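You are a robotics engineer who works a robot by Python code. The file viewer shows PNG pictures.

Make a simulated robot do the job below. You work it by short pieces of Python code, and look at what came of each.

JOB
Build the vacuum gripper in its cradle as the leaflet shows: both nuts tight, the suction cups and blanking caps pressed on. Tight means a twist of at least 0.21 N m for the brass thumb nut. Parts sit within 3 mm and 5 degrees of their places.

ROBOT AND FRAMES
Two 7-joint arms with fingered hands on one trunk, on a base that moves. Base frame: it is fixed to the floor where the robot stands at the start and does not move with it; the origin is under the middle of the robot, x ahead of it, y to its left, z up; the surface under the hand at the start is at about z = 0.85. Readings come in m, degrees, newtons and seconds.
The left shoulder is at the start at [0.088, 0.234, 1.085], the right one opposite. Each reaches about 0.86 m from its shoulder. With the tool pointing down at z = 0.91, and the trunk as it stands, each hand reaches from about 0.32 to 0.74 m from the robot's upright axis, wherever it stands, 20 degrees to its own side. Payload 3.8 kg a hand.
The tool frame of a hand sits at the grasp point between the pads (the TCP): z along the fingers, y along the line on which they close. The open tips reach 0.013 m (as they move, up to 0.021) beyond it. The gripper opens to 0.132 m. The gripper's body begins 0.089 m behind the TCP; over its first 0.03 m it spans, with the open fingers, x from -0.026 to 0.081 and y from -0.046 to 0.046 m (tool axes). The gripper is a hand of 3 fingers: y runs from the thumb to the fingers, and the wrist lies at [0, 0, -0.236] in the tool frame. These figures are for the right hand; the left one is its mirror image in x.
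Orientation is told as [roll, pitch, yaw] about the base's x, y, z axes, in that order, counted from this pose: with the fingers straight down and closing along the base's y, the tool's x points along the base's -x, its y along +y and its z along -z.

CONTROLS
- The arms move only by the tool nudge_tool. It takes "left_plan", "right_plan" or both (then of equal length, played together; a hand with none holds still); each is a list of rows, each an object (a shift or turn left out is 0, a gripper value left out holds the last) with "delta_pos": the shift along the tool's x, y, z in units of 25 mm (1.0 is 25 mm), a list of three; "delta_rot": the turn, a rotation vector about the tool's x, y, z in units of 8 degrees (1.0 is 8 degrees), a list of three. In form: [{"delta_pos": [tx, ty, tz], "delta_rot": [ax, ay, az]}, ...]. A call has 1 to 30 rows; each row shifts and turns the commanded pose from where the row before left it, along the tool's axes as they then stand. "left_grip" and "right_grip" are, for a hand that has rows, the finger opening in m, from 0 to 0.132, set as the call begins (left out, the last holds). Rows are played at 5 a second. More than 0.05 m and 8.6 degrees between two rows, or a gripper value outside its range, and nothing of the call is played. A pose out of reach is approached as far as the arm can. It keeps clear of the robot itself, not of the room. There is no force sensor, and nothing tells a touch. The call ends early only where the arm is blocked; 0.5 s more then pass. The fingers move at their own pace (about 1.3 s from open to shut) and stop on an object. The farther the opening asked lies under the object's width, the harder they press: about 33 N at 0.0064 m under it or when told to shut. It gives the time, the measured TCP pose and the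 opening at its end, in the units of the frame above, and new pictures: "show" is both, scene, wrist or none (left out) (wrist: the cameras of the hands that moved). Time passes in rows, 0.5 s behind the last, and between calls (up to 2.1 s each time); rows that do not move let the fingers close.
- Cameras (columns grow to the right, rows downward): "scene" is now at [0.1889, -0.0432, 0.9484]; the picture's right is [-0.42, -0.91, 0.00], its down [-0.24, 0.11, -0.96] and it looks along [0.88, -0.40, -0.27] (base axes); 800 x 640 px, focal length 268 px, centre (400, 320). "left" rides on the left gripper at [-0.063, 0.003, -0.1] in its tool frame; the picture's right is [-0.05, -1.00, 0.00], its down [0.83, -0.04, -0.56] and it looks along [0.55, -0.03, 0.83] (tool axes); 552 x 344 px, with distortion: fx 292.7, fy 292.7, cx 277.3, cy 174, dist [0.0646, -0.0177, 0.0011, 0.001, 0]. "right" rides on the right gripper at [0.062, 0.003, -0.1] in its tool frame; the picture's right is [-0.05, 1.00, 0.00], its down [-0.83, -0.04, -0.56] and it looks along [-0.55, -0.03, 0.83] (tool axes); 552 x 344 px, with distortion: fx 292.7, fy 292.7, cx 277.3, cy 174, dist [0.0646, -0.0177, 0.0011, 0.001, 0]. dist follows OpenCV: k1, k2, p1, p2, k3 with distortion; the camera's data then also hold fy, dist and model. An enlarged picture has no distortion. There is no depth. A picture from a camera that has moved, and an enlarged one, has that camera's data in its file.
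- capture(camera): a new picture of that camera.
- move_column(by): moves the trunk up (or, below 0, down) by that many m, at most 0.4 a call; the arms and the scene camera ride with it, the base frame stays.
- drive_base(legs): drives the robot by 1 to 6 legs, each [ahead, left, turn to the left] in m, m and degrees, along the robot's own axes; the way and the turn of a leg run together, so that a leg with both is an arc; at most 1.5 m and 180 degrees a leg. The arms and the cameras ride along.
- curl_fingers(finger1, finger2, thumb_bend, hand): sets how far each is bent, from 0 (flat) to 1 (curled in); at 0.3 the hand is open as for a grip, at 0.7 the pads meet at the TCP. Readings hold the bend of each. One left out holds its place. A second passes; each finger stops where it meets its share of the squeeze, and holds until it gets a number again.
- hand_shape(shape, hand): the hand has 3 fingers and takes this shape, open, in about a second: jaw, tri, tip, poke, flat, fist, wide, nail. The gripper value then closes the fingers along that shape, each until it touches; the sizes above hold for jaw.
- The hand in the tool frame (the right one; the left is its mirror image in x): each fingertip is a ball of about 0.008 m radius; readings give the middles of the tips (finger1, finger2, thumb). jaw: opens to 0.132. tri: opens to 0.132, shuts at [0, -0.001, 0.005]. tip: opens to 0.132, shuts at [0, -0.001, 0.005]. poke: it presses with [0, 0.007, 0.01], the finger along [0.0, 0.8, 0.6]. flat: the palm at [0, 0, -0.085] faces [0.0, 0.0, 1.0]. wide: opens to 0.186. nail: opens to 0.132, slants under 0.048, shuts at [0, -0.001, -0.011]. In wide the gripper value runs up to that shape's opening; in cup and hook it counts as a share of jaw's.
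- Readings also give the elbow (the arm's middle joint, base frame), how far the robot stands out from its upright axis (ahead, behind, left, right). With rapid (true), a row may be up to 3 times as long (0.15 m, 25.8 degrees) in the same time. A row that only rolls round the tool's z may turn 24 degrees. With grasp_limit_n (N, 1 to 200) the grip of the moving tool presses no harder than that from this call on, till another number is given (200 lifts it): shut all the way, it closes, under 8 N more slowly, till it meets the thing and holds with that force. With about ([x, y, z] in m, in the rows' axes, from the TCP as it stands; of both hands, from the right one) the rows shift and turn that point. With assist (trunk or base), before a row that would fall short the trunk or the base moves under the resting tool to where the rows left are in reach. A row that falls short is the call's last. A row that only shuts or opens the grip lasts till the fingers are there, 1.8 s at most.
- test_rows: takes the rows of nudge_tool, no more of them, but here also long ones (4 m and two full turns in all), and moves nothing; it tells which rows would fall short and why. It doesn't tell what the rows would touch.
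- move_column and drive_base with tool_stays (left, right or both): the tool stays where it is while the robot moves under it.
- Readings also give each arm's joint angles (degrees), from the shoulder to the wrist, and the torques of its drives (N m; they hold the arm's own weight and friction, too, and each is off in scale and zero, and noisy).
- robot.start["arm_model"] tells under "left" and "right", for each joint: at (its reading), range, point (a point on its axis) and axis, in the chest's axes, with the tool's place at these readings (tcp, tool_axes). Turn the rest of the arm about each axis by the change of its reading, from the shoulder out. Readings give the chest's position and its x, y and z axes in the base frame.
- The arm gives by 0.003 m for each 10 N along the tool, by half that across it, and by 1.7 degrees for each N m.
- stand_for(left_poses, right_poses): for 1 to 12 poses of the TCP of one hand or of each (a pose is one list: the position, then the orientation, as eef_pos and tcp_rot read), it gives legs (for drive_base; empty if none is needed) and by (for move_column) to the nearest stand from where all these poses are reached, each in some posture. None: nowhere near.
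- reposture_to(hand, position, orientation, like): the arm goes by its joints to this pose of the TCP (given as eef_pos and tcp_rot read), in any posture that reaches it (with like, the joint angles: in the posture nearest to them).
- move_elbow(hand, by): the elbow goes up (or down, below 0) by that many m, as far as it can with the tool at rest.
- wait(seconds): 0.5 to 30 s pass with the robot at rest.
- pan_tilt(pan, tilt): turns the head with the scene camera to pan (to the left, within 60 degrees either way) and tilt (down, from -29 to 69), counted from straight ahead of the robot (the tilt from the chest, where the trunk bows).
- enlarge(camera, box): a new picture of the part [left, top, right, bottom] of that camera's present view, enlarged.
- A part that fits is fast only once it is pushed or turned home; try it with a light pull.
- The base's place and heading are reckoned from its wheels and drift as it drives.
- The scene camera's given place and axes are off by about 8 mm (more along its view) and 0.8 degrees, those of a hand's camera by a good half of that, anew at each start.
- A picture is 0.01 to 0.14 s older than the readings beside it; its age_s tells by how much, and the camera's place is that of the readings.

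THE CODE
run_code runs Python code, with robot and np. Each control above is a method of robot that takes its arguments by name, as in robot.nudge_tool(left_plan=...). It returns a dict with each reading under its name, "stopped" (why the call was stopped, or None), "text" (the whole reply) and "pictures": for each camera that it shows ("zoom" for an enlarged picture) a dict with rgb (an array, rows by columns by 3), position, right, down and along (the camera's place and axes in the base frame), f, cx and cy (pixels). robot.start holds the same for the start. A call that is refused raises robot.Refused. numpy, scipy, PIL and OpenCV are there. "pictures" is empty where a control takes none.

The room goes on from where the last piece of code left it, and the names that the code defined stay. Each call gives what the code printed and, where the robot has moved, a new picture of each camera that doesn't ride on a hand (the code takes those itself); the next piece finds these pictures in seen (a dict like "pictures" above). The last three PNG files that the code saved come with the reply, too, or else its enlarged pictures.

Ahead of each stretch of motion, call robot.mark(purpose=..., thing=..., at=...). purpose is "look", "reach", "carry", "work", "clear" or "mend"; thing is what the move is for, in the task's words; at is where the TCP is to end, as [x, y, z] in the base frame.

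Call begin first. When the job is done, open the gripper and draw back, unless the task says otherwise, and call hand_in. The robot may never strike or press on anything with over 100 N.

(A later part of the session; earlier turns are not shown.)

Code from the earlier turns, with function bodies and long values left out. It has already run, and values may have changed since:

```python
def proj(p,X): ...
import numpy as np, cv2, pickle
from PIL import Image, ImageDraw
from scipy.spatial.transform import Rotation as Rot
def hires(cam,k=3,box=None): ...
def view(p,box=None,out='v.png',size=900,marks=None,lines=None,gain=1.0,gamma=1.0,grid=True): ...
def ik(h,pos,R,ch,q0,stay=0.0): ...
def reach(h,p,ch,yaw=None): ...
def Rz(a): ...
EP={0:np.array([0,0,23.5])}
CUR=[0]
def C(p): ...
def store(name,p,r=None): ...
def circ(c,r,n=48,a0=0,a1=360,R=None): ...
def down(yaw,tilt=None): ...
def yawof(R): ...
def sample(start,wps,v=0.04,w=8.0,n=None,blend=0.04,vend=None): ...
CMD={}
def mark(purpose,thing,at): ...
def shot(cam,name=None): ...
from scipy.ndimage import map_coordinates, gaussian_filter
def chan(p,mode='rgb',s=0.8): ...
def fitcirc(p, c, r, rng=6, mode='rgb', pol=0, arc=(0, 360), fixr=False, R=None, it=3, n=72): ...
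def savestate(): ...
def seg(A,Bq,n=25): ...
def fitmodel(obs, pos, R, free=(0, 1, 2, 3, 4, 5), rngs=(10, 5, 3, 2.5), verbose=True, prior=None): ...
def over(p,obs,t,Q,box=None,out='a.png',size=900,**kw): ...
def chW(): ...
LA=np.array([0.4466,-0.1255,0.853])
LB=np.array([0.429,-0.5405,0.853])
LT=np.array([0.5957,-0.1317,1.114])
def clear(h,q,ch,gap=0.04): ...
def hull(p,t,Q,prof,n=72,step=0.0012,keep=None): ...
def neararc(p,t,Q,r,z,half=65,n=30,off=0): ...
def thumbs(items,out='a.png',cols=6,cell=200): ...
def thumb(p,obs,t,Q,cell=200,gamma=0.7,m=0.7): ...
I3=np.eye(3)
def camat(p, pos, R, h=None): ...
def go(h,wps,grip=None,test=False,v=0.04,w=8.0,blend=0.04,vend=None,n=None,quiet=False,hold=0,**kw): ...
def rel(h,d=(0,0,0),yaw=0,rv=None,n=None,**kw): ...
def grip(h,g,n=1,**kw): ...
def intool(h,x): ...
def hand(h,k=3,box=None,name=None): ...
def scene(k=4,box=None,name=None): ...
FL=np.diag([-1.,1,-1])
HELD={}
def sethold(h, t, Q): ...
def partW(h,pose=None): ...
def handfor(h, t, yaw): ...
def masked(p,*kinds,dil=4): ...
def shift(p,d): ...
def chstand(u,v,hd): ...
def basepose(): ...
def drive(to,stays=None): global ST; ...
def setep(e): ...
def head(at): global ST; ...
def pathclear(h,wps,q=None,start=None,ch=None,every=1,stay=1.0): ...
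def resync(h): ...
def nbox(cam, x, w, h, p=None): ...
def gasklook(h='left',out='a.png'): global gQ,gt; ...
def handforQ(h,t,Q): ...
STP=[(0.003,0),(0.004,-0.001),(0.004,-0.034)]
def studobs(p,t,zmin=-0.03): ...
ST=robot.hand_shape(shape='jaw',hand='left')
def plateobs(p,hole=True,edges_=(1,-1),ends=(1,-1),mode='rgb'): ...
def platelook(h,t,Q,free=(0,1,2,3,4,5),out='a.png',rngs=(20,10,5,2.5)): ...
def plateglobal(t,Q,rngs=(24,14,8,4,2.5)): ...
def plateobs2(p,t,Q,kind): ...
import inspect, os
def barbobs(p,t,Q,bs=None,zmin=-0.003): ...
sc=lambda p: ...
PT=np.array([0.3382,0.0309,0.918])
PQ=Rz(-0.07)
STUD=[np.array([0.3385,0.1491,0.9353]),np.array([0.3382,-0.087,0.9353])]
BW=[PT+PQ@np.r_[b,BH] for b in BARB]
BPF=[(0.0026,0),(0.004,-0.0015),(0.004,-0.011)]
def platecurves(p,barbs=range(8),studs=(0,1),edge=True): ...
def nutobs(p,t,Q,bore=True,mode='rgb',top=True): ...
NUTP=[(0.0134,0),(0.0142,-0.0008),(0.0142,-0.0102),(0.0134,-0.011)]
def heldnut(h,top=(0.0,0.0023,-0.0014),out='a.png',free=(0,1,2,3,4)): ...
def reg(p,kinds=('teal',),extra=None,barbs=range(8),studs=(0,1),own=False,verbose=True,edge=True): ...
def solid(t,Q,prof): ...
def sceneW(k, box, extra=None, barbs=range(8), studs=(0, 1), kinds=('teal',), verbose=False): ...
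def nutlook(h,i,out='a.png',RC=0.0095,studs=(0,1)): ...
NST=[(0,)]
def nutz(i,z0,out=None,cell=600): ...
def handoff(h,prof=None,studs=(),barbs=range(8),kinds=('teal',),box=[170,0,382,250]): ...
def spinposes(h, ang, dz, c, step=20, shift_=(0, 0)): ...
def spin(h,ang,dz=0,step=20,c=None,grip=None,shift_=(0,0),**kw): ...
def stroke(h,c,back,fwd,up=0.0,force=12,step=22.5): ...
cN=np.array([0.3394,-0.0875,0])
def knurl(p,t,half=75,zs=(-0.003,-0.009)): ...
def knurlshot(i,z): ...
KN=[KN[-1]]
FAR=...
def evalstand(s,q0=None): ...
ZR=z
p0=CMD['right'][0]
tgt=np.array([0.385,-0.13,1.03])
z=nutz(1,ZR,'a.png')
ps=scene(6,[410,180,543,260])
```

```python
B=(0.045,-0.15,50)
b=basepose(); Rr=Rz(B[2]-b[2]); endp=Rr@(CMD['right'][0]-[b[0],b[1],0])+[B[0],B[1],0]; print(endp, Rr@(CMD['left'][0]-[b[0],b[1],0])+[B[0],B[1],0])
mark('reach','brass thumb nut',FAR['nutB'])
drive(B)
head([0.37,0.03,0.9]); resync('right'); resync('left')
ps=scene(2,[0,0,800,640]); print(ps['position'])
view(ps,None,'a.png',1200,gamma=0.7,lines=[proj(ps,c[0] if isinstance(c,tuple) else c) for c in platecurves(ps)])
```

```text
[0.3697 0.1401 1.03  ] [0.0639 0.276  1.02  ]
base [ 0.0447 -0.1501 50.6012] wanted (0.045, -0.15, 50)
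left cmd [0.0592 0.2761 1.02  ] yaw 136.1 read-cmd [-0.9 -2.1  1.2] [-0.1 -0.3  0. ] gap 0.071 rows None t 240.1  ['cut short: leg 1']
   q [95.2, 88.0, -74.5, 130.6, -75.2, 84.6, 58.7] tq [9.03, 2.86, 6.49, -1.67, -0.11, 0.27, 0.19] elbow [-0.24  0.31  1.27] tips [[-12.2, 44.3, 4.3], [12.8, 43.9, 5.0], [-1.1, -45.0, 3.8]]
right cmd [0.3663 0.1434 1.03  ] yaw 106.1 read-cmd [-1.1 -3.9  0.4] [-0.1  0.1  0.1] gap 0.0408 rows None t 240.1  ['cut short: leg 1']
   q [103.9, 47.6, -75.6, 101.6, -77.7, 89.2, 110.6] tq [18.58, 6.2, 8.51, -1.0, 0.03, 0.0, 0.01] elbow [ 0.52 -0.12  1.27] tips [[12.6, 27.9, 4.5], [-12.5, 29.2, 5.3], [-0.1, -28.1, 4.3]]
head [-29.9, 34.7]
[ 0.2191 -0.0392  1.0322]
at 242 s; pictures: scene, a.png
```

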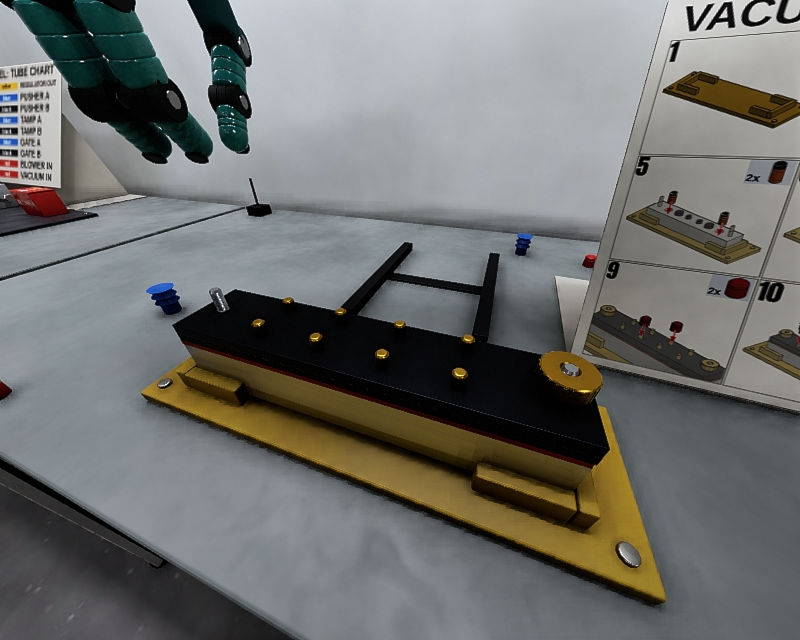

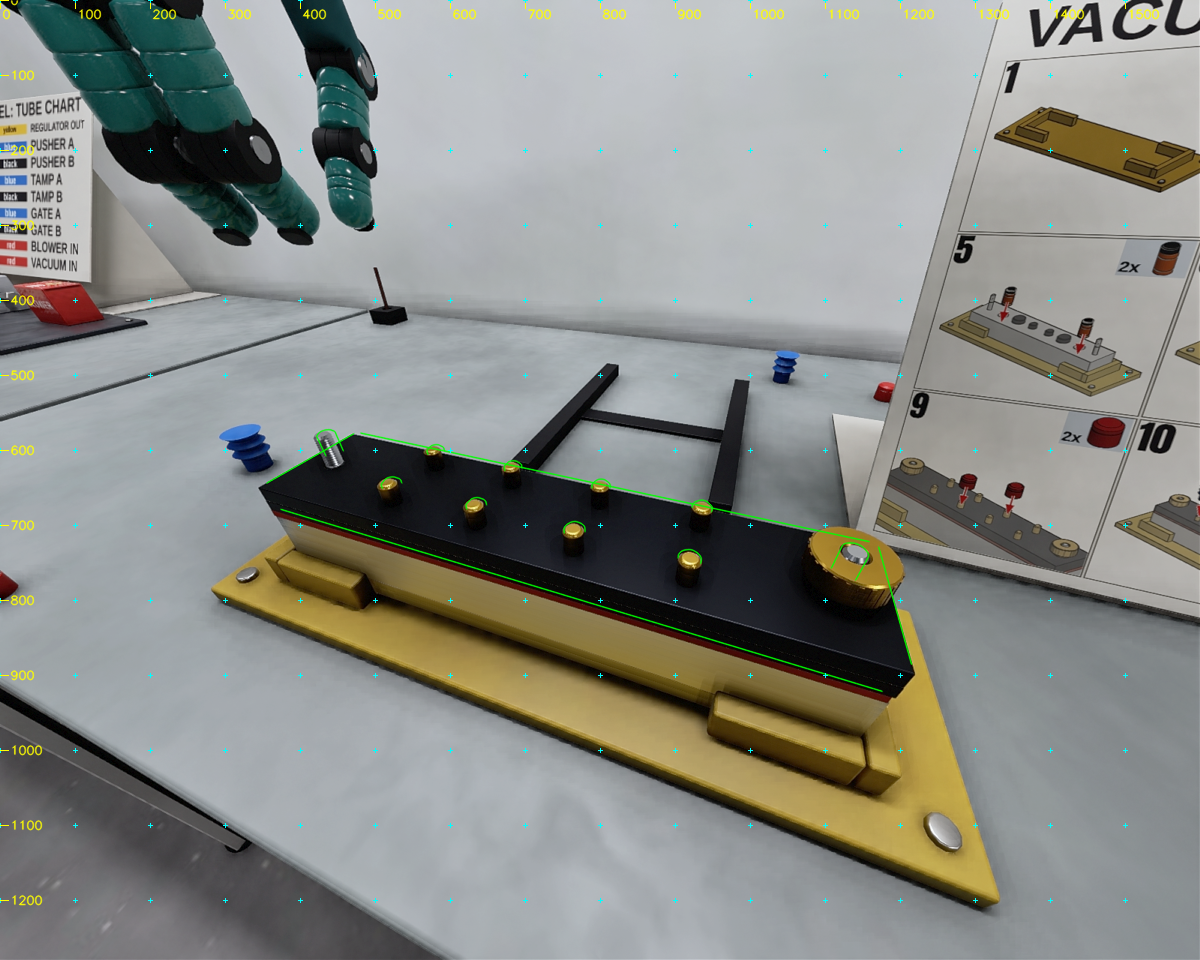

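```python
NST[0]=(0,)
code='''
def rebase(barbs=range(8),studs=(0,),kinds=('teal',),extra=None):
    p0=C(shot('scene')); A=proj(p0,PT+np.array([[a,b,c] for a in(-.03,.03) for b in(-.14,.14) for c in(-.015,.02)]))
    bx=[max(0,A[:,0].min()-20),max(0,A[:,1].min()-20),min(800,A[:,0].max()+20),min(640,A[:,1].max()+20)]
    w=scene(3,bx); q=masked(w,*kinds)
    if extra is not None:
        m=np.zeros(q['mask'].shape,np.uint8)
        for e in extra: cv2.fillConvexPoly(m,cv2.convexHull(proj(w,e).astype(np.int32)),1)
        q['mask']=q['mask']|(cv2.dilate(m,np.ones((25,25),np.uint8))>0)
    obs=[(q,c[0]-PT,c[1]) if isinstance(c,tuple) else (q,c-PT) for c in platecurves(w,barbs,studs)]
    t,Q=fitmodel(obs,PT,I3,free=(0,1,5),rngs=(24,14,8,4,2.5)); over(q,obs,t,Q,[0,0,q['rgb'].shape[1],q['rgb'].shape[0]],'a.png',1300,gamma=0.6)
    e=EP[CUR[0]]; o=PT+Q.T@(np.array([e[0],e[1],0])-t); a=e[2]-np.degrees(np.arctan2(Q[1,0],Q[0,0]))
    setep([o[0],o[1],a]); print('drift',EP[CUR[0]],'base',basepose())
NUTR=solid(STUD[1]-[0,0,0.0013],I3,NUTP+[(0.0095,-0.016)])
'''
open('lib38.py','w').write(code); exec(code)
rebase(extra=[NUTR])
ps=scene(2,[400,0,800,640]); view(ps,None,'b.png',1000,gamma=0.7,lines=[proj(ps,seg(LA,LT)),proj(ps,seg(LA,LB,80)[:30])],marks=[proj(ps,x) for x in FAR.values()])
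print(ST['text'])
```

```text
pose [0.3366 0.0309 0.918 ] rot [0.   0.   0.19] res [-1.3, -0.4, 0.1, 1.2, -0.4, -0.3, 0.1, 0.1, -0.2, -0.0, 0.2, -0.1, -0.1] inl 0.69
drift [ 0.0032  0.0026 23.9083] base [ 0.0459 -0.1492 50.5083]
t: 241.6
left_eef_pos: [0.163, 0.2251, 1.0213]
left_tcp_rot: [-0.1, 0.3, 112.0]
left_finger_gap: 0.071
left_shape: jaw
left_bend: [0.48, 0.48, 0.48]
left_fingertips: [[-0.0122, 0.0443, 0.0043], [0.0128, 0.0439, 0.005], [-0.0011, -0.045, 0.0038]]
left_joint angles: [95.2, 88.0, -74.5, 130.6, -75.2, 84.6, 58.7]
left_joint torques: [8.95, 3.74, 6.75, -1.89, -0.14, 0.17, 0.11]
left_elbow: [-0.0916, 0.3801, 1.2735]
right_eef_pos: [0.3883, -0.0229, 1.0304]
right_tcp_rot: [0.1, 0.0, 82.1]
right_finger_gap: 0.0408
right_shape: tri
right_bend: [0.58, 0.58, 0.58]
right_fingertips: [[0.0126, 0.0279, 0.0045], [-0.0125, 0.0292, 0.0053], [-0.0001, -0.0281, 0.0043]]
right_joint angles: [103.9, 47.6, -75.6, 101.6, -77.7, 89.2, 110.6]
right_joint torques: [19.21, 5.58, 8.68, -0.96, -0.04, -0.01, -0.01]
right_elbow: [0.4261, -0.3216, 1.2674]
trunk travel left (down, up): [-0.474, 0.007]
robot x, y, heading: [-0.0225, -0.1561, 26.6]
stands out: [0.491, 0.28, 0.583, 0.404]
chest position: [-0.032, -0.1649, 1.1781]
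chest axes: [[0.8832, 0.4416, -0.1578], [-0.4472, 0.8944, 0.0], [0.1411, 0.0706, 0.9875]]
head pan, tilt: [-29.9, 34.7]
at 242 s; pictures: a.png, b.png
```

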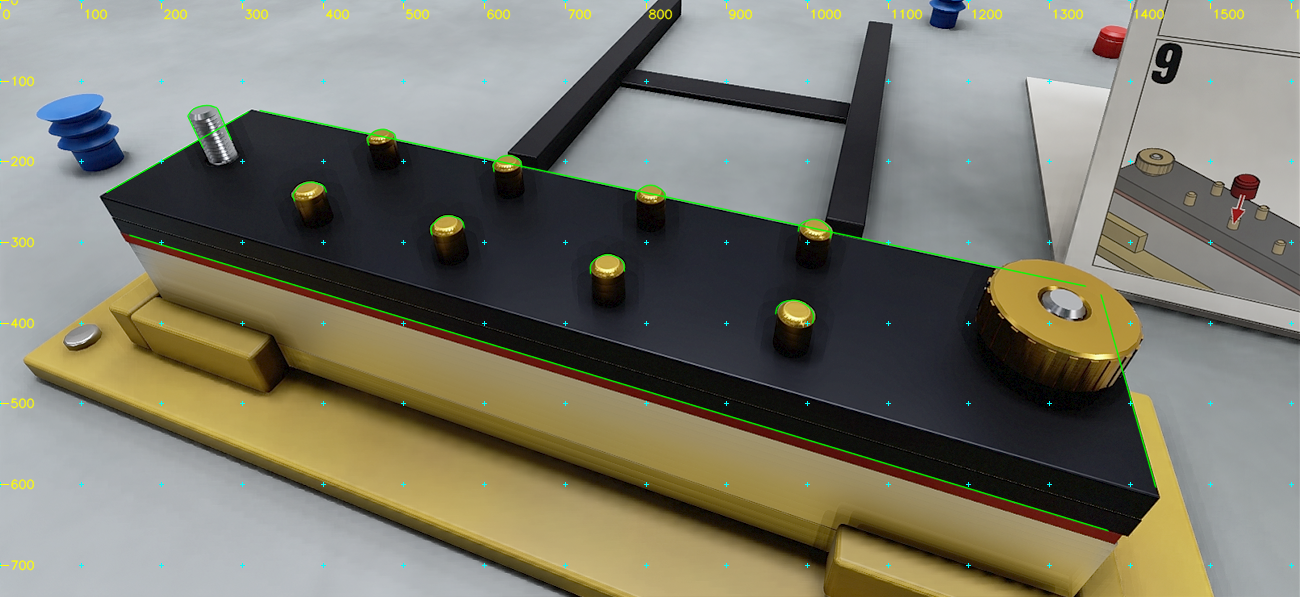

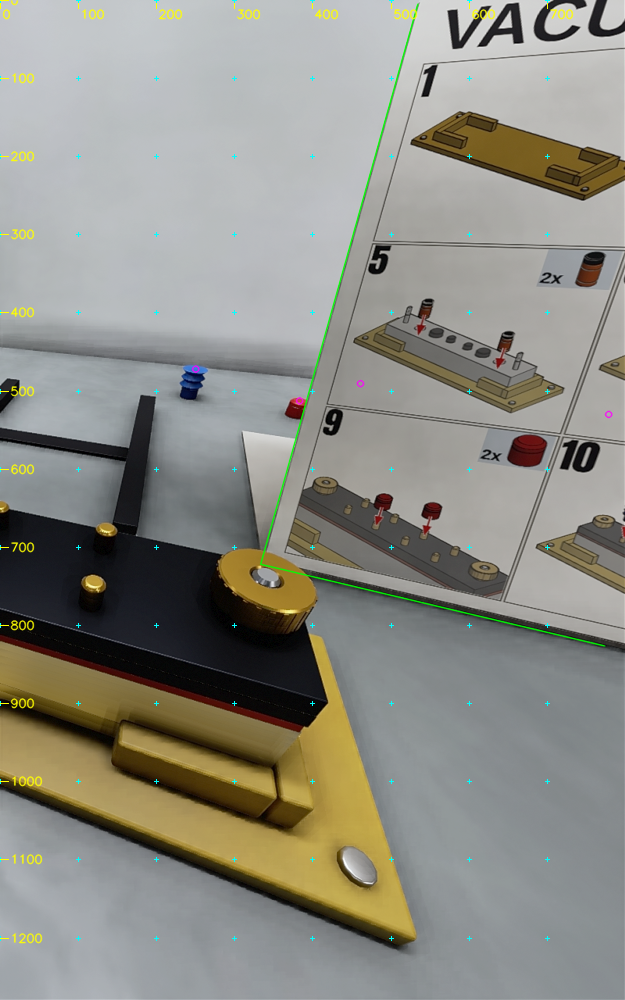

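```python
w=[([0.655,0.02,1.09],down(55),0.08),([0.735,-0.17,1.07],down(15),0.06),([0.76,-0.262,0.975],down(0))]
q=pathclear('right',w,every=3); go('right',w,test=True)
mark('reach','brass thumb nut',FAR['nutB'])
go('right',w,grip=0.04)
pr=hand('right',2,[0,0,552,344],name='H32R')
view(pr,None,'a.png',1100,gamma=0.7,marks=[proj(pr,x) for x in FAR.values()],lines=[proj(pr,seg([0.84,-0.45,0.8515],[0.84,-0.1,0.8515]))])
print(clear('right',ST['right_joint angles'],chW()))
```

```text
[0.38  0.134 1.033] [104.  49. -76. 102. -77.  89. 111.] 0.0 [ 0.53 -0.13  1.27] [0.109 0.253]
[0.477 0.094 1.053] [103.  63. -77. 100. -75.  91. 113.] 0.0 [ 0.55 -0.2   1.28] [0.11  0.228]
[0.585 0.049 1.075] [103.  72. -79.  90. -74.  94. 113.] 0.0 [ 0.56 -0.25  1.29] [0.113 0.191]
[ 0.672 -0.026  1.084] [102.  81. -82.  82. -74.  95. 118.] 0.0 [ 0.56 -0.3   1.29] [0.074 0.113]
[ 0.719 -0.133  1.073] [ 99.  95. -84.  83. -74.  93. 127.] 0.0001 [ 0.55 -0.38  1.29] [0.063 0.068]
[ 0.75  -0.227  1.011] [ 90. 104. -90.  82. -72.  83. 131.] 0.0001 [ 0.53 -0.42  1.28] [0.062 0.035]
[ 0.76  -0.262  0.975] [ 86. 105. -93.  81. -70.  76. 131.] 0.0 [ 0.52 -0.43  1.27] [0.076 0.025]
19 rows: every row is in reach
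right cmd [ 0.76  -0.262  0.975] yaw 0.0 read-cmd [-0.2 -0.4 -0.6] [ 0.1 -0.  -0.2] gap 0.0408 rows 19 t 245.8  
   q [78.3, 105.4, -84.7, 81.0, -70.8, 76.9, 131.6] tq [8.85, 10.2, 7.86, -1.39, -0.09, 0.0, 0.04] elbow [ 0.52 -0.44  1.27] tips [[12.6, 27.9, 4.5], [-12.5, 29.2, 5.3], [-0.1, -28.1, 4.3]]
(0.07631637295809024, 0.024435223604482935)
at 246 s; pictures: scene, a.png
```

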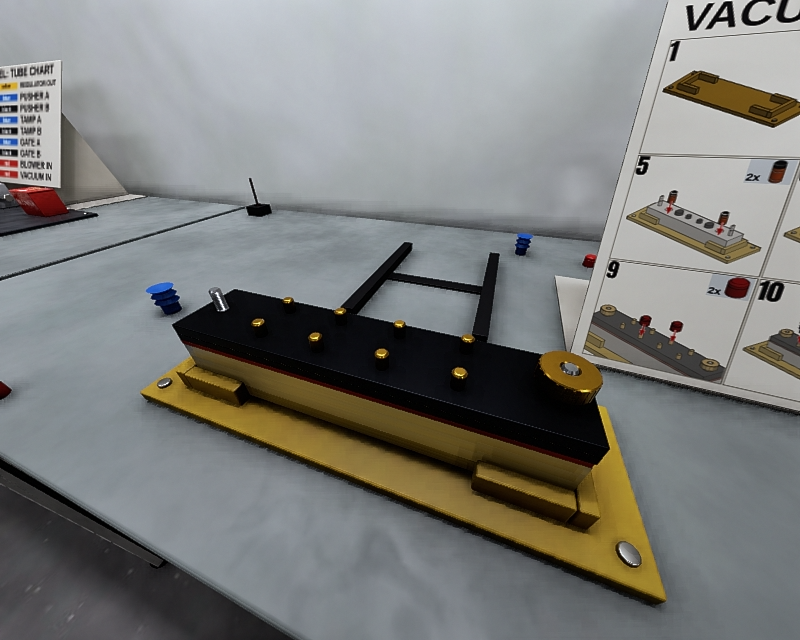

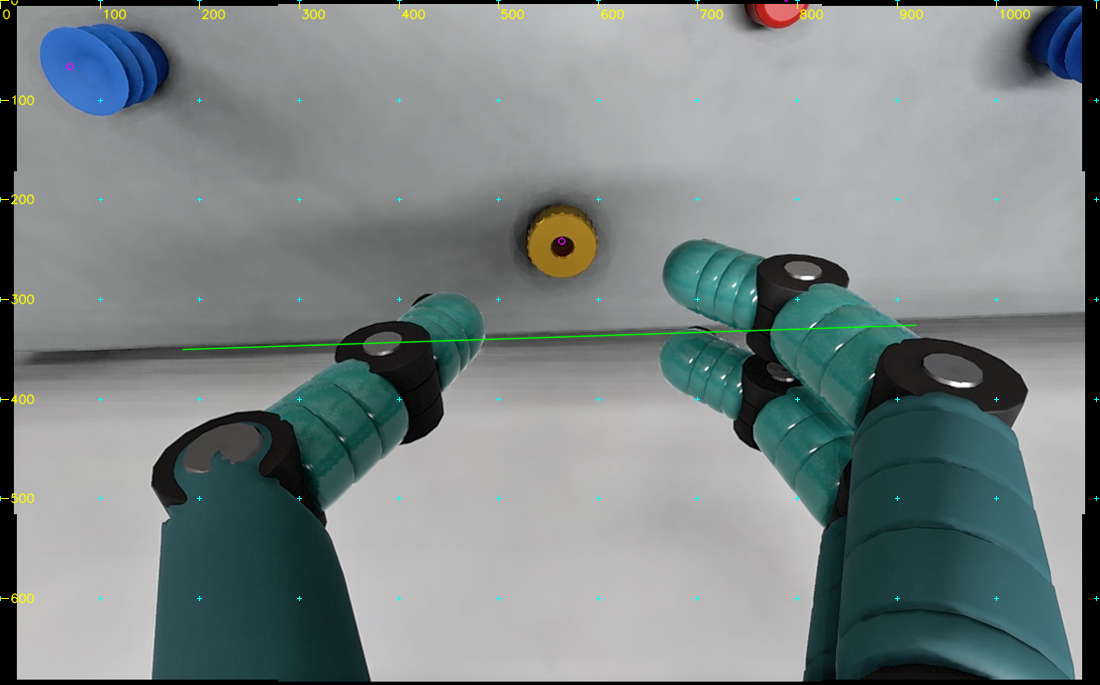

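```python
print([l for l in ST['text'].split('\n') if 'stands' in l])
tn=FAR['nutB'].copy(); pr=masked(hand('right',5,nbox('right',tn,110,70)),'teal')
tn,_=fitmodel(nutobs(pr,tn,I3),tn,I3,free=(0,1),rngs=(20,10,5,2.5)); FAR['nutB']=tn
im=[thumb(pr,nutobs(pr,tn,I3),tn,I3,400)]
p5=hand('right',5,[0,0,110,80]); c5,r5,s5=fitcirc(p5,FAR['cu5']+[0.004,0.006,0],0.013,rng=25,mode='blue',arc=(150,390),fixr=True,it=5); print(c5,r5,s5)
im.append(view(p5,[0,0,480,480],None,400,lines=[proj(p5,circ(c5,r5))],gamma=0.7)); thumbs(im,'a.png',cell=400)
Rt=down(0,[0,-4,0]); print(Rt[:,2])
pk=tn-Rt@[0.0,0.0027,0.0016]
q=pathclear('right',[(pk+[-0.001,0,0.025],Rt),(pk,Rt)])
```

```text
['stands out: [0.432, 0.28, 0.583, 0.672]']
pose [ 0.7878 -0.2637  0.866 ] rot [0. 0. 0.] res [0.6, 0.3, -0.0] inl 0.71
[ 0.7141 -0.4141  0.8828] 0.013 (0.15, 1.0)
[ 0.0698  0.     -0.9976]
[ 0.764 -0.263  0.964] [ 77. 105. -85.  81. -71.  75. 131.] 0.0 [ 0.53 -0.43  1.27] [0.081 0.022]
[ 0.771 -0.264  0.942] [ 75. 103. -86.  80. -71.  71. 131.] 0.0 [ 0.53 -0.43  1.26] [0.069 0.017]
[ 0.781 -0.265  0.91 ] [ 72. 101. -88.  78. -72.  65. 131.] 0.0 [ 0.54 -0.42  1.25] [0.054 0.011]
[ 0.786 -0.266  0.887] [ 70.  99. -88.  77. -72.  62. 130.] 0.0 [ 0.54 -0.42  1.24] [0.043 0.006]
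[ 0.787 -0.266  0.874] [ 68.  98. -89.  76. -71.  60. 130.] 0.0 [ 0.54 -0.41  1.24] [0.037 0.005]
[ 0.788 -0.266  0.868] [ 67.  97. -89.  76. -71.  59. 130.] 0.0 [ 0.54 -0.41  1.23] [0.034 0.005]
at 246 s; pictures: a.png
```

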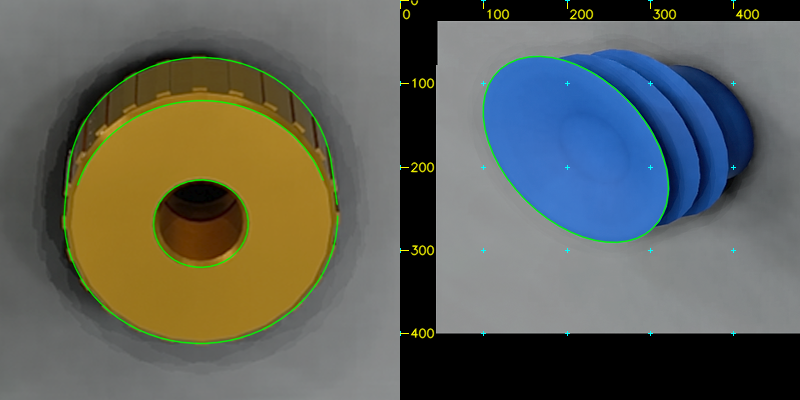

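```python
FAR['cu5']=c5
go('right',[(pk+[-0.0005,0,0.022],Rt)])
pr=masked(hand('right',4,nbox('right',tn,160,130)),'teal')
t1,_=fitmodel(nutobs(pr,tn,I3),tn,I3,free=(0,1,2),rngs=(16,8,4,2.5)); print(intool('right',t1)*1e3, (t1-tn)*1e3)
over(pr,nutobs(pr,t1,I3),t1,I3,[0,0,640,520],'a.png',700,gamma=0.7); print(clear('right',ST['right_joint angles'],chW()))
```

```text
right cmd [ 0.7872 -0.2664  0.8896] yaw 0.0 read-cmd [-0.9 -0.6 -0.4] [-0.1  0.2  0. ] gap 0.0408 rows 5 t 247.3  
   q [73.2, 99.0, -93.0, 76.2, -70.4, 61.3, 129.4] tq [9.53, 11.32, 7.59, -2.01, -0.02, -0.11, -0.05] elbow [ 0.54 -0.41  1.24] tips [[12.6, 27.9, 4.5], [-12.5, 29.2, 5.3], [-0.1, -28.1, 4.3]]
pose [ 0.7885 -0.2628  0.8662] rot [0. 0. 0.] res [0.1, 0.8, 0.1] inl 0.69
[ 0.3216  3.5856 23.466 ] [0.7045 0.8856 0.1648]
(0.0451711246769472, 0.005379159714513991)
at 247 s; pictures: scene, a.png
```

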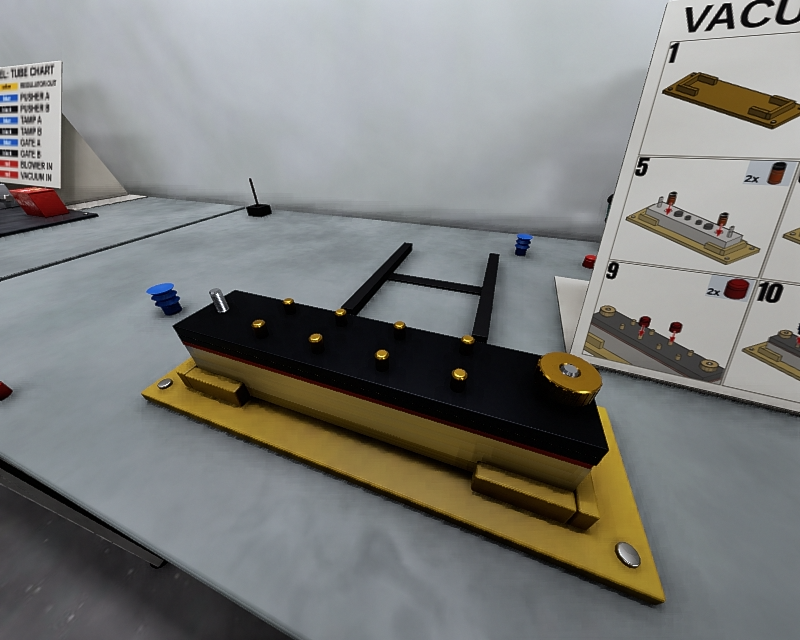

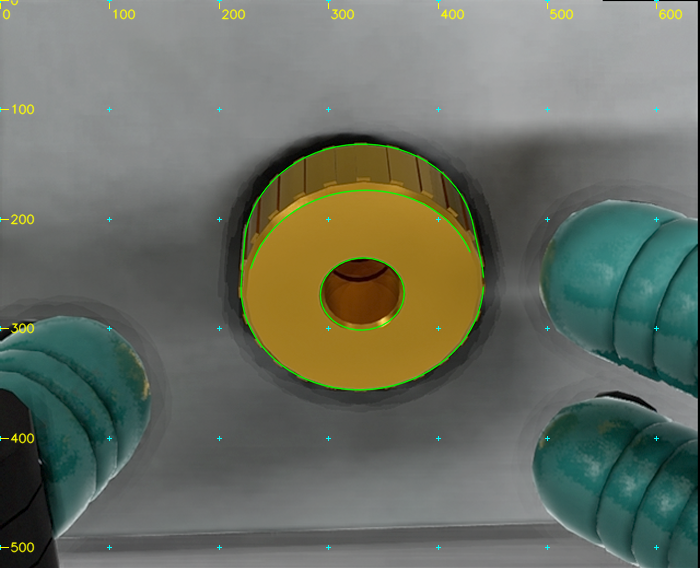

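```python
R=CMD['right'][1]; rel('right',R@np.array([0,0.45,22.5]),n=4)
grip('right',0.0,grasp_limit_n=12)
code='''
def heldnut(h,top=(0.0,0.0028,-0.001),out='a.png',free=(0,1,2,3,4),Q=I3,prior=None):
    z=hires(h,4,[207,105,345,225]); pt=masked(camat(z,np.zeros(3),FL),'teal',dil=3); pt['own']=True
    t=np.array(top)
    t,Q=fitmodel(nutobs(pt,t,Q,top=False),t,Q,free=(0,1,2),rngs=(14,8,4),verbose=False)
    obs=nutobs(pt,t,Q); t,Q=fitmodel(obs,t,Q,free=free,rngs=(3,2.5),prior=prior); print('lean',np.degrees(Q[:2,2]).round(2))
    view(pt,[80,0,480,400],out,600,lines=[proj(pt,t+o[1]@Q.T) for o in obs],gamma=0.6); sethold(h,t,Q); return pt
'''
open('lib39.py','w').write(code); exec(code)
Qh=FL@CMD['right'][1].T@Rz(yawof(CMD['right'][1])); print(Qh[:,2])
pt=heldnut('right',Q=Qh); print(partW('right'), clear('right',ST['right_joint angles'],chW()))
```

```text
right cmd [ 0.7888 -0.2659  0.8672] yaw 0.0 read-cmd [-1.6 -1.7  0.1] [-0.   0.2  0. ] gap 0.0408 rows 4 t 248.4  
   q [70.8, 97.0, -93.5, 74.8, -69.7, 58.4, 129.0] tq [9.97, 12.13, 6.97, -1.94, -0.07, -0.08, 0.02] elbow [ 0.54 -0.41  1.23] tips [[12.6, 27.9, 4.5], [-12.5, 29.2, 5.3], [-0.1, -28.1, 4.3]]
right cmd [ 0.7888 -0.2659  0.8672] yaw 0.0 read-cmd [-1.6 -1.9  0.1] [-0.   0.2  0. ] gap 0.0214 rows None t 250.0  
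   q [70.8, 97.0, -93.5, 74.9, -69.7, 58.4, 129.0] tq [9.92, 12.13, 7.36, -2.23, -0.06, 0.0, -0.04] elbow [ 0.54 -0.41  1.23] tips [[12.7, 18.7, 5.2], [-12.3, 18.0, 5.4], [0.0, -18.0, 3.8]]
[0.0698 0.     0.9976]
pose [-0.0002  0.0036 -0.0001] rot [-0.38  2.13 -0.01] res [0.2, 0.5, 0.0] inl 0.79
lean [2.13 0.38]
(array([ 0.7886, -0.2624,  0.867 ]), array([[ 0.9995,  0.0006, -0.0326],
       [-0.0004,  1.    ,  0.0066],
       [ 0.0326, -0.0066,  0.9994]])) (0.03466541137262168, 0.0047178735335983366)
at 250 s; pictures: scene, a.png
```

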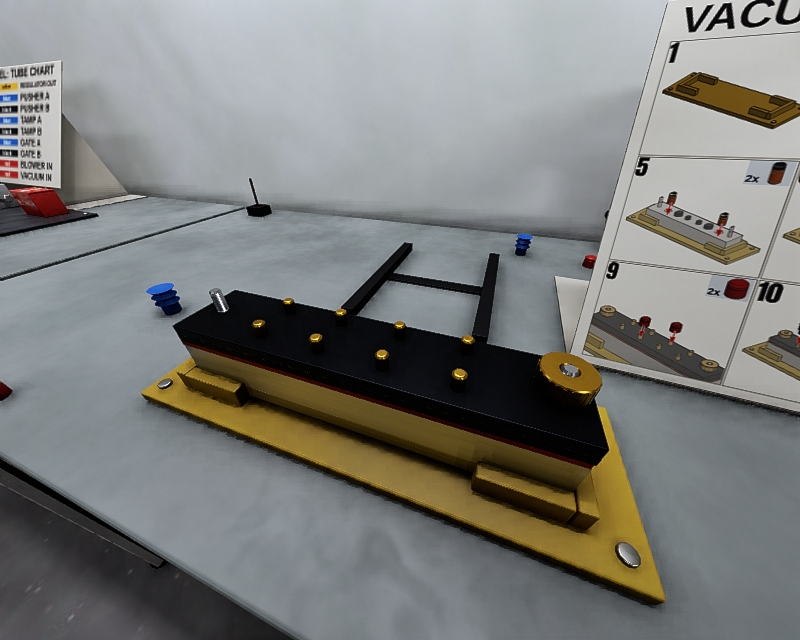

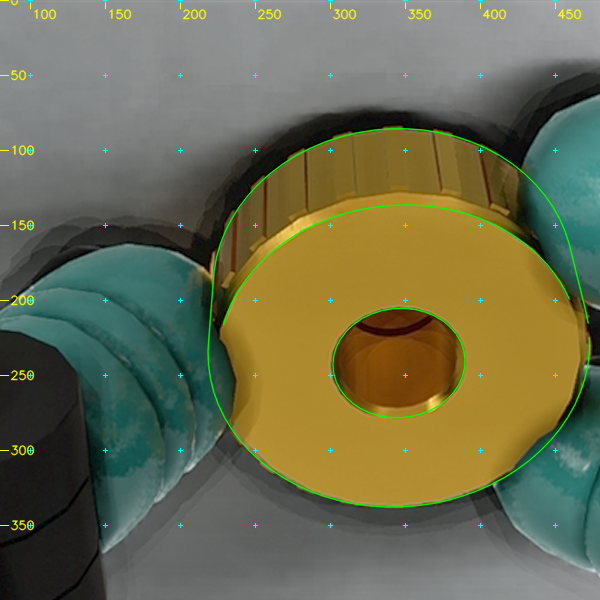

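```python
tH=FL@HELD['right'][0]; sethold('right',tH,Rot.from_rotvec(np.radians([-0.2,2.6,0])).as_matrix())
pos,R=handfor('right',STUD[0]+[0,0,0.016+0.0035],270); p0=CMD['right'][0]
Ry=lambda y:handfor('right',STUD[0],y)[1]
w=[(p0+[-0.012,0,0.09],Ry(10),0.04),([0.735,-0.16,1.07],Ry(50),0.06),([0.63,0.02,1.08],Ry(115),0.08),([0.45,0.11,1.03],Ry(200),0.08),(pos+[0,0,0.025],Ry(262),0.02),(pos,R)]
q=pathclear('right',w,every=4); go('right',w,test=True)
```

```text
[ 0.787 -0.266  0.881] [ 72.  98. -92.  76. -70.  60. 128.] 0.0 [ 0.54 -0.41  1.24] [0.041 0.005]
[ 0.762 -0.229  0.997] [ 83. 104. -84.  82. -73.  78. 112.] 0.0001 [ 0.53 -0.43  1.27] [0.076 0.03 ]
[ 0.724 -0.143  1.066] [ 92.  97. -78.  85. -75.  90.  93.] 0.0001 [ 0.54 -0.39  1.28] [0.069 0.057]
[ 0.675 -0.058  1.076] [ 96.  88. -76.  88. -74.  93.  75.] 0.0001 [ 0.56 -0.34  1.28] [0.058 0.098]
[0.617 0.017 1.073] [ 98.  78. -75.  89. -74.  93.  56.] 0.0001 [ 0.56 -0.28  1.27] [0.092 0.159]
[0.556 0.057 1.06 ] [ 98.  71. -74.  94. -74.  93.  35.] 0.0001 [ 0.56 -0.25  1.27] [0.097 0.191]
[0.49  0.089 1.041] [ 99.  63. -74.  98. -76.  92.  15.] 0.0001 [ 0.56 -0.2   1.26] [0.09  0.222]
[0.428 0.117 1.019] [ 99.  54. -74. 100. -78.  91.  -6.] 0.0001 [ 0.54 -0.16  1.25] [0.085 0.236]
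[0.368 0.138 0.994] [ 99.  45. -75. 100. -80.  89. -28.] 0.0001 [ 0.52 -0.11  1.24] [0.084 0.257]
[0.335 0.149 0.96 ] [ 98.  39. -78. 100. -84.  87. -47.] 0.0001 [ 0.51 -0.08  1.22] [0.086 0.273]
38 rows: every row is in reach
at 250 s; pictures: scene
```

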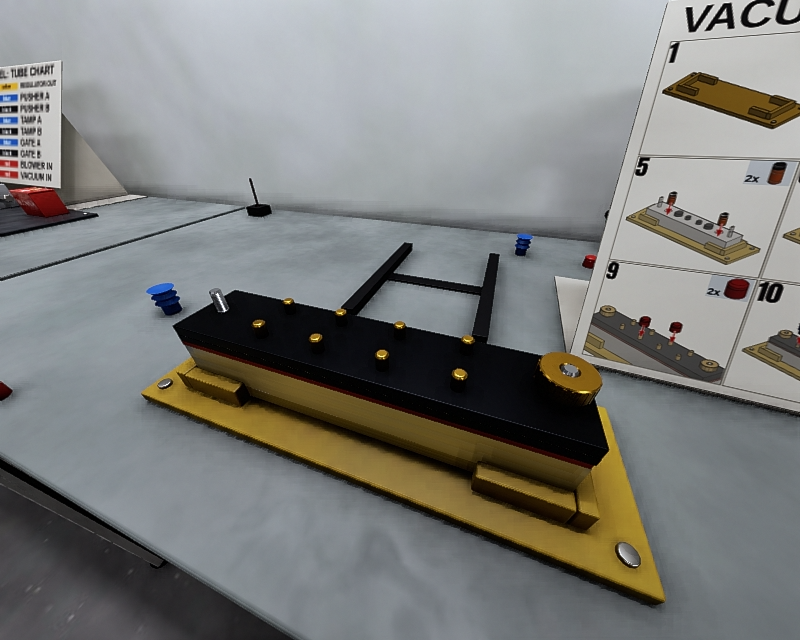

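```python
code='''
def nutlook(h,i,out='a.png',RC=0.0095,studs=(0,),more=[]):
    t,Q=partW(h); ex=[solid(t,Q,NUTP+[(RC,-0.016)])]+more
    ph=hand(h,4,[170,0,382,344]); b=masked(sceneW(6,nbox('scene',STUD[i]+[0,0,0.005],133,106),extra=ex,studs=studs,verbose=True),'teal')
    a=reg(ph,extra=ex,studs=()); d=a['position']-ph['position']; print('hand off aim',(d*1e3).round(2))
    ta,_=fitmodel(nutobs(a,t+d,Q),t+d,Q,free=(0,1,2),rngs=(6,3,2.5),verbose=False)
    tb,_=fitmodel(nutobs(b,t+d,Q),t+d,Q,free=(0,1,2),rngs=(12,6,3,2.5),verbose=False)
    obs=nutobs(a,ta,Q)+nutobs(b,tb,Q); t,Q=fitmodel(obs,(ta+tb)/2,Q,free=(0,1,2,3,4),rngs=(6,3,2.5),prior=[.002,.002,.002,.005,.005,.005])
    f=lambda x:((x-STUD[i])*1e3).round(2); v=STUD[i]-b['position']; lat=np.array([-v[1],v[0],0])/np.hypot(v[0],v[1])
    print('top-stud: hand',f(ta),'scene',f(tb),'scene across',lat.round(2),round(float((tb-STUD[i])@lat*1e3),2),'both',f(t),'bottom',f(t+Q@[0,0,-0.016]),'lean',np.degrees(Q[:2,2]).round(2))
    ims=[]
    for p in (a,b):
        H,W=p['rgb'].shape[:2]; m=min(H,W); c=proj(p,t-[0,0,0.01]); c=np.clip(c,m/2,[W-m/2,H-m/2])
        ims.append(view(p,[*(c-m/2),*(c+m/2)],None,650,gamma=0.6,grid=False,lines=[proj(p,c[0] if isinstance(c,tuple) else c) for c in platecurves(p)]+[(proj(p,t+k[1]@Q.T),(255,0,255)) for k in obs if k[0] is p]+[(proj(p,t+neararc(p,t,Q,RC,-0.016,80)@Q.T),(255,255,0))]))
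    thumbs(ims,out,cell=650); return t,Q
'''
open('lib40.py','w').write(code); exec(code)
mark('carry','brass thumb nut',pos-[0,0,0.015])
go('right',w)
pt=heldnut('right',top=FL@HELD['right'][0],Q=FL@HELD['right'][1],out=None)
t,Q=nutlook('right',0,more=[NUTR])
```

```text
right cmd [0.3349 0.1489 0.9549] yaw -90.0 read-cmd [-1.2 -1.  -1.2] [-0.  -0.1  0. ] gap 0.0214 rows 38 t 258.5  
   q [95.1, 38.3, -74.7, 100.0, -86.9, 89.7, -48.3] tq [19.58, 5.74, 9.06, -0.41, -0.09, 0.02, 0.02] elbow [ 0.51 -0.08  1.2 ] tips [[12.7, 18.7, 5.2], [-12.3, 18.0, 5.4], [0.0, -18.0, 3.8]]
pose [-0.      0.0034 -0.0002] rot [-0.57  2.47 -0.01] res [0.2, 0.5, 0.0] inl 0.8
lean [2.47 0.57]
pose [ 0.2214 -0.0388  1.0329] rot [0.02 0.55 0.02] res [-0.3, 0.2, 0.1, 0.0, 0.3, 0.2, 0.4, 0.6, -0.3, -0.5, -0.2, -0.5, 0.6] inl 0.83
scene moved [-0.96  0.11 -1.2 ]
pose [0.0018 0.0027 0.0029] rot [0. 0. 0.] res [-1.9, -0.3, 0.3, None, -1.5, -1.8, -1.3, 0.0, -0.6, -1.0, -0.5, 0.8] inl 0.5
hand off aim [-1.82 -2.67 -2.88]
pose [0.3365 0.1461 0.9515] rot [ -0.89   0.23 -90.02] res [0.2, 0.7, 0.0, 1.7, 0.2, -1.5] inl 0.66
top-stud: hand [-2.   -2.88 16.37] scene [-2.   -5.45 17.2 ] scene across [-0.84  0.54  0.  ] -1.23 both [-2.   -2.98 16.23] bottom [-2.2  -3.1   0.23] lean [0.72 0.42]
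at 259 s; pictures: scene, a.png
```

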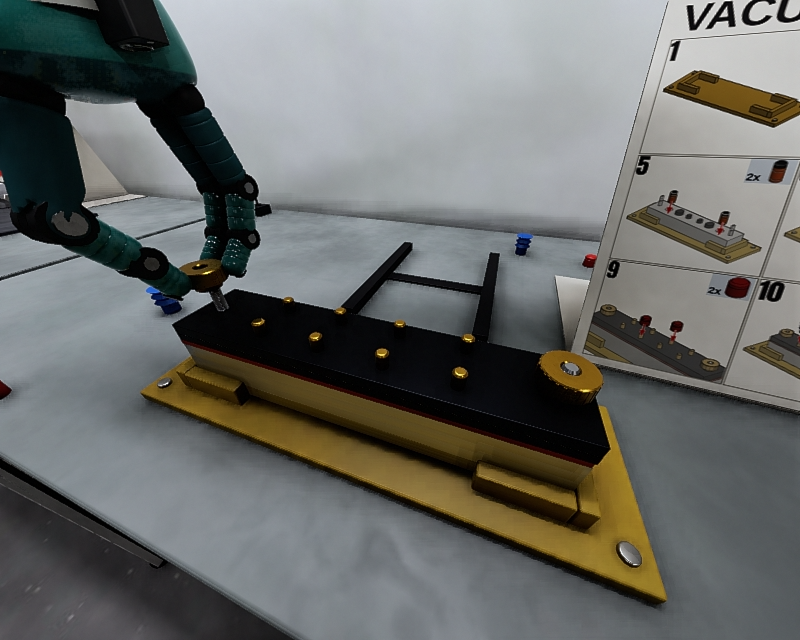

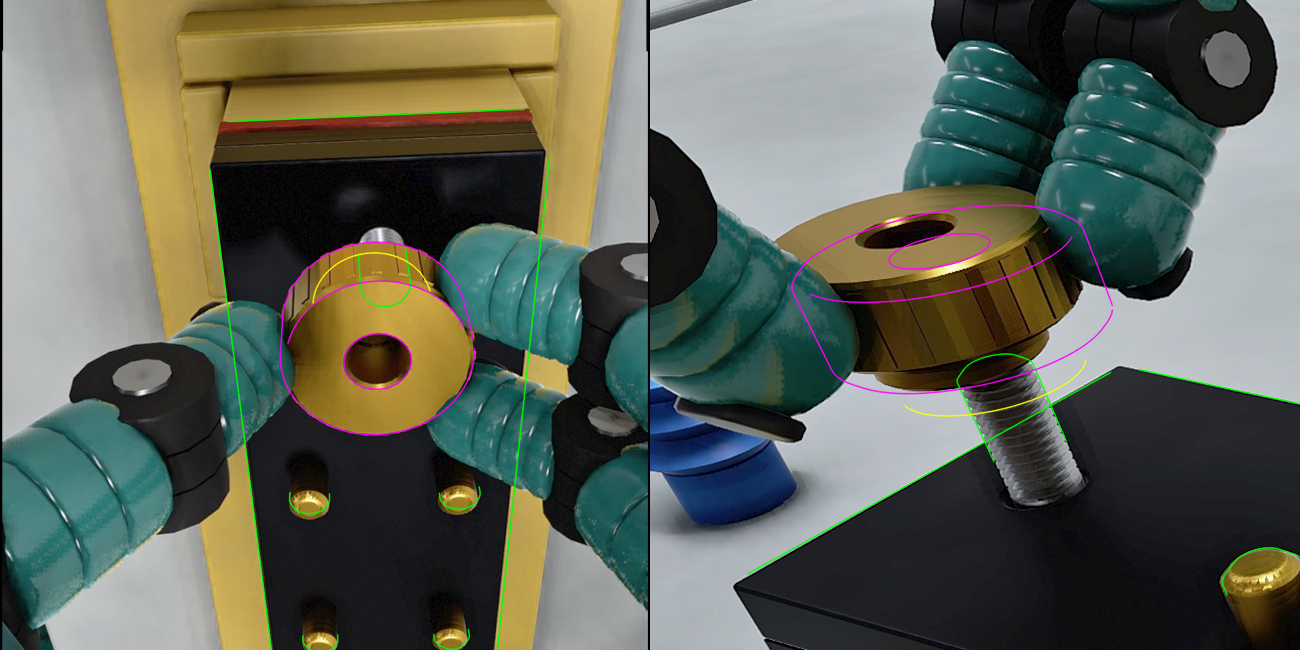

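```python
code='''
def platecurves(p,barbs=range(8),studs=(0,1),edge=True):
    c=[]; rel_=PQ.T@(p['position']-PT)
    if edge:
        for s in (1,-1):
            for zz,md in (((-0.014,'red'),(-0.0173,'red')) if s*rel_[0]>0.04 else ((0,'rgb'),)):
                c.append((PT+seg([s*0.028,-0.132,zz],[s*0.028,0.132,zz],110)@PQ.T,md))
            for zz,md in (((-0.014,'red'),(-0.0173,'red')) if s*rel_[1]>0.15 else ((0,'rgb'),)):
                c.append((PT+seg([-0.026,s*0.135,zz],[0.026,s*0.135,zz],30)@PQ.T,md))
    for i in barbs: c+=[(k+BW[i],'yellow') for k in hull(p,BW[i],I3,BPF,n=36,step=0.0005,keep=lambda A:A[:,2]>-0.003)]
    for i in studs: c+=[(k+STUD[i],'rgb') for k in hull(p,STUD[i],I3,STP,keep=lambda A:A[:,2]>-0.013)]
    return [k for k in c if np.all((k[0]-p['position'])@p['along']>0.01)]
def mscore(obs,t,Q):
    s=[]
    for o in obs:
        p,cv=o[:2]; uv=proj(p,t+cv@Q.T); tg=np.gradient(uv,axis=0); nr=np.c_[tg[:,1],-tg[:,0]]; nr/=np.linalg.norm(nr,axis=1)[:,None]
        im=chan(p,o[2] if len(o)>2 else 'rgb'); V=[np.stack([map_coordinates(im[...,c],[(uv+k*nr)[:,1],(uv+k*nr)[:,0]],order=1,mode='nearest') for c in range(im.shape[2])],-1) for k in(-1.5,1.5)]
        g=np.sqrt(np.linalg.norm(V[0]-V[1],axis=1)/np.sqrt(im.shape[2])); H,W=im.shape[:2]
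        ok=(uv[:,0]>3)&(uv[:,1]>3)&(uv[:,0]<W-3)&(uv[:,1]<H-3)
        if 'mask' in p: ok&=~p['mask'][np.clip(uv[:,1].astype(int),0,H-1),np.clip(uv[:,0].astype(int),0,W-1)]
        s+=list(g[ok])
    return float(np.mean(s)) if s else 0
def addmask(q,extra,dil=21):
    if extra:
        m=np.zeros(q['mask'].shape,np.uint8)
        for e in extra:
            if np.all((e-q['position'])@q['along']>0.01): cv2.fillConvexPoly(m,cv2.convexHull(np.clip(proj(q,e),-9000,9000).astype(np.int32)),1)
        q['mask']=q['mask']|(cv2.dilate(m,np.ones((dil,dil),np.uint8))>0)
    return q
def gridfit(obs,t,Q,axes,span,step,free=(0,1,2),prior=None,top=3,rngs=(5,3,2.5)):
    G=np.arange(-span,span+1e-9,step); cand=[]
    for a in G:
        for b in G:
            x=t+a*axes[0]+b*axes[1]; cand.append((mscore(obs,x,Q),x))
    cand.sort(key=lambda c:-c[0]); best=None
    for s,x in cand[:top]:
        x,Qx=fitmodel(obs,x,Q,free=free,rngs=rngs,prior=prior,verbose=False); s=mscore(obs,x,Qx)
        if best is None or s>best[0]: best=(s,x,Qx)
    return best[1],best[2]
def reg(p,kinds=('teal',),extra=None,barbs=range(8),studs=(0,1),verbose=True,edge=True):
    q=addmask(masked(p,*kinds),extra); obs=[(q,)+c for c in platecurves(p,barbs,studs,edge)]
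    t,_=gridfit(obs,np.zeros(3),I3,(p['right'],p['down']),0.003,0.0004,prior=[.001]*6)
    t,_=fitmodel(obs,t,I3,free=(0,1,2),rngs=(2.5,),verbose=verbose)
    return masked(shift(p,-t),'teal')
def nutlook(h,i,out='a.png',RC=0.0095,studs=(0,),more=[]):
    t,Q=partW(h); ex=[solid(t,Q,NUTP+[(RC,-0.016)])]+more
    ph=hand(h,4,[170,0,382,344]); b=masked(sceneW(6,nbox('scene',STUD[i]+[0,0,0.005],133,106),extra=ex,studs=studs),'teal')
    a=reg(ph,extra=ex,studs=()); d=a['position']-ph['position']; print('hand off aim',(d*1e3).round(2))
    ta,_=fitmodel(nutobs(a,t+d,Q),t+d,Q,free=(0,1,2),rngs=(6,3,2.5),verbose=False)
    tb,_=gridfit(nutobs(b,t+d,Q),t+d,Q,(b['right'],b['down']),0.003,0.0003,prior=[.0003]*6)
    obs=nutobs(a,ta,Q)+nutobs(b,tb,Q); t,Q=fitmodel(obs,(ta+tb)/2,Q,free=(0,1,2,3,4),rngs=(8,4,2.5),prior=[.002,.002,.002,.005,.005,.005])
    f=lambda x:((x-STUD[i])*1e3).round(2); v=STUD[i]-b['position']; lat=np.array([-v[1],v[0],0])/np.hypot(v[0],v[1])
    print('top-stud: hand',f(ta),'scene',f(tb),'scene across',lat.round(2),round(float((tb-STUD[i])@lat*1e3),2),'both',f(t),'bottom',f(t+Q@[0,0,-0.016]),'lean',np.degrees(Q[:2,2]).round(2))
    ims=[]
    for p in (a,b):
        H,W=p['rgb'].shape[:2]; m=min(H,W); c=proj(p,t-[0,0,0.01]); c=np.clip(c,m/2,[W-m/2,H-m/2])
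        ims.append(view(p,[*(c-m/2),*(c+m/2)],None,650,gamma=0.6,grid=False,lines=[proj(p,c[0]) for c in platecurves(p)]+[(proj(p,t+k[1]@Q.T),(255,0,255)) for k in obs if k[0] is p]+[(proj(p,t+neararc(p,t,Q,RC,-0.016,80)@Q.T),(255,255,0))]))
    thumbs(ims,out,cell=650); return t,Q
'''
open('lib41.py','w').write(code); exec(code)
t,Q=nutlook('right',0,more=[NUTR])
```

```text
pose [ 0.0016 -0.0005  0.0012] rot [0. 0. 0.] res [-0.9, -3.0, 0.2, 0.3, None, 0.1, -0.5, -0.3, -0.2, 0.5, 0.0, -0.1, -0.1] inl 0.82
hand off aim [-1.56  0.55 -1.18]
pose [0.3367 0.1495 0.9535] rot [ -0.29   0.12 -90.02] res [0.5, 0.6, -0.2, 0.4, 0.0, 0.3] inl 0.71
top-stud: hand [-1.75  0.32 18.04] scene [-2.12  0.53 18.23] scene across [-0.84  0.54  0.  ] 2.07 both [-1.81  0.44 18.23] bottom [-1.88  0.41  2.23] lean [0.26 0.11]
at 259 s; pictures: a.png
```

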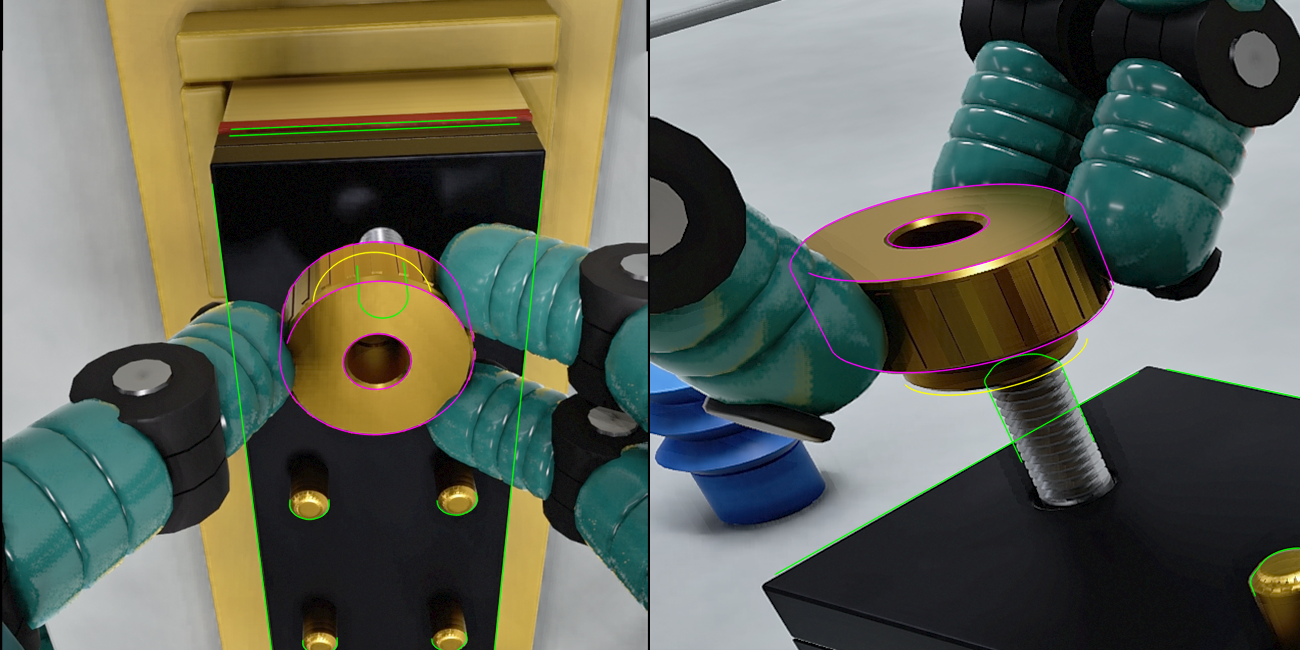

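```python
rel('right',(1.45,-0.3,-1.0),n=2)
t,Q=nutlook('right',0,more=[NUTR])
```

```text
right cmd [0.3364 0.1486 0.9539] yaw -90.0 read-cmd [ 0.2 -1.2 -0.7] [-0.  -0.1 -0.1] gap 0.0214 rows 2 t 259.2  
   q [94.9, 38.5, -74.7, 100.0, -87.0, 89.7, -48.6] tq [19.32, 5.95, 8.99, -0.7, -0.06, 0.04, -0.03] elbow [ 0.51 -0.09  1.2 ] tips [[12.7, 18.7, 5.2], [-12.3, 18.0, 5.4], [0.0, -18.0, 3.8]]
pose [ 0.001  -0.0005  0.0008] rot [0. 0. 0.] res [-0.8, -3.0, 0.2, 0.3, None, 0.2, -0.4, -0.3, -0.4, 0.6, 0.1, -0.1, -0.3] inl 0.82
hand off aim [-1.02  0.52 -0.84]
pose [0.3387 0.1493 0.953 ] rot [ -0.34   0.22 -90.02] res [0.7, 0.6, -0.3, 0.7, 0.1, 0.3] inl 0.7
top-stud: hand [ 0.25  0.02 17.43] scene [ 0.03  0.41 17.62] scene across [-0.84  0.54  0.  ] 0.2 both [ 0.19  0.19 17.69] bottom [0.09 0.17 1.7 ] lean [0.36 0.08]
at 259 s; pictures: scene, a.png
```

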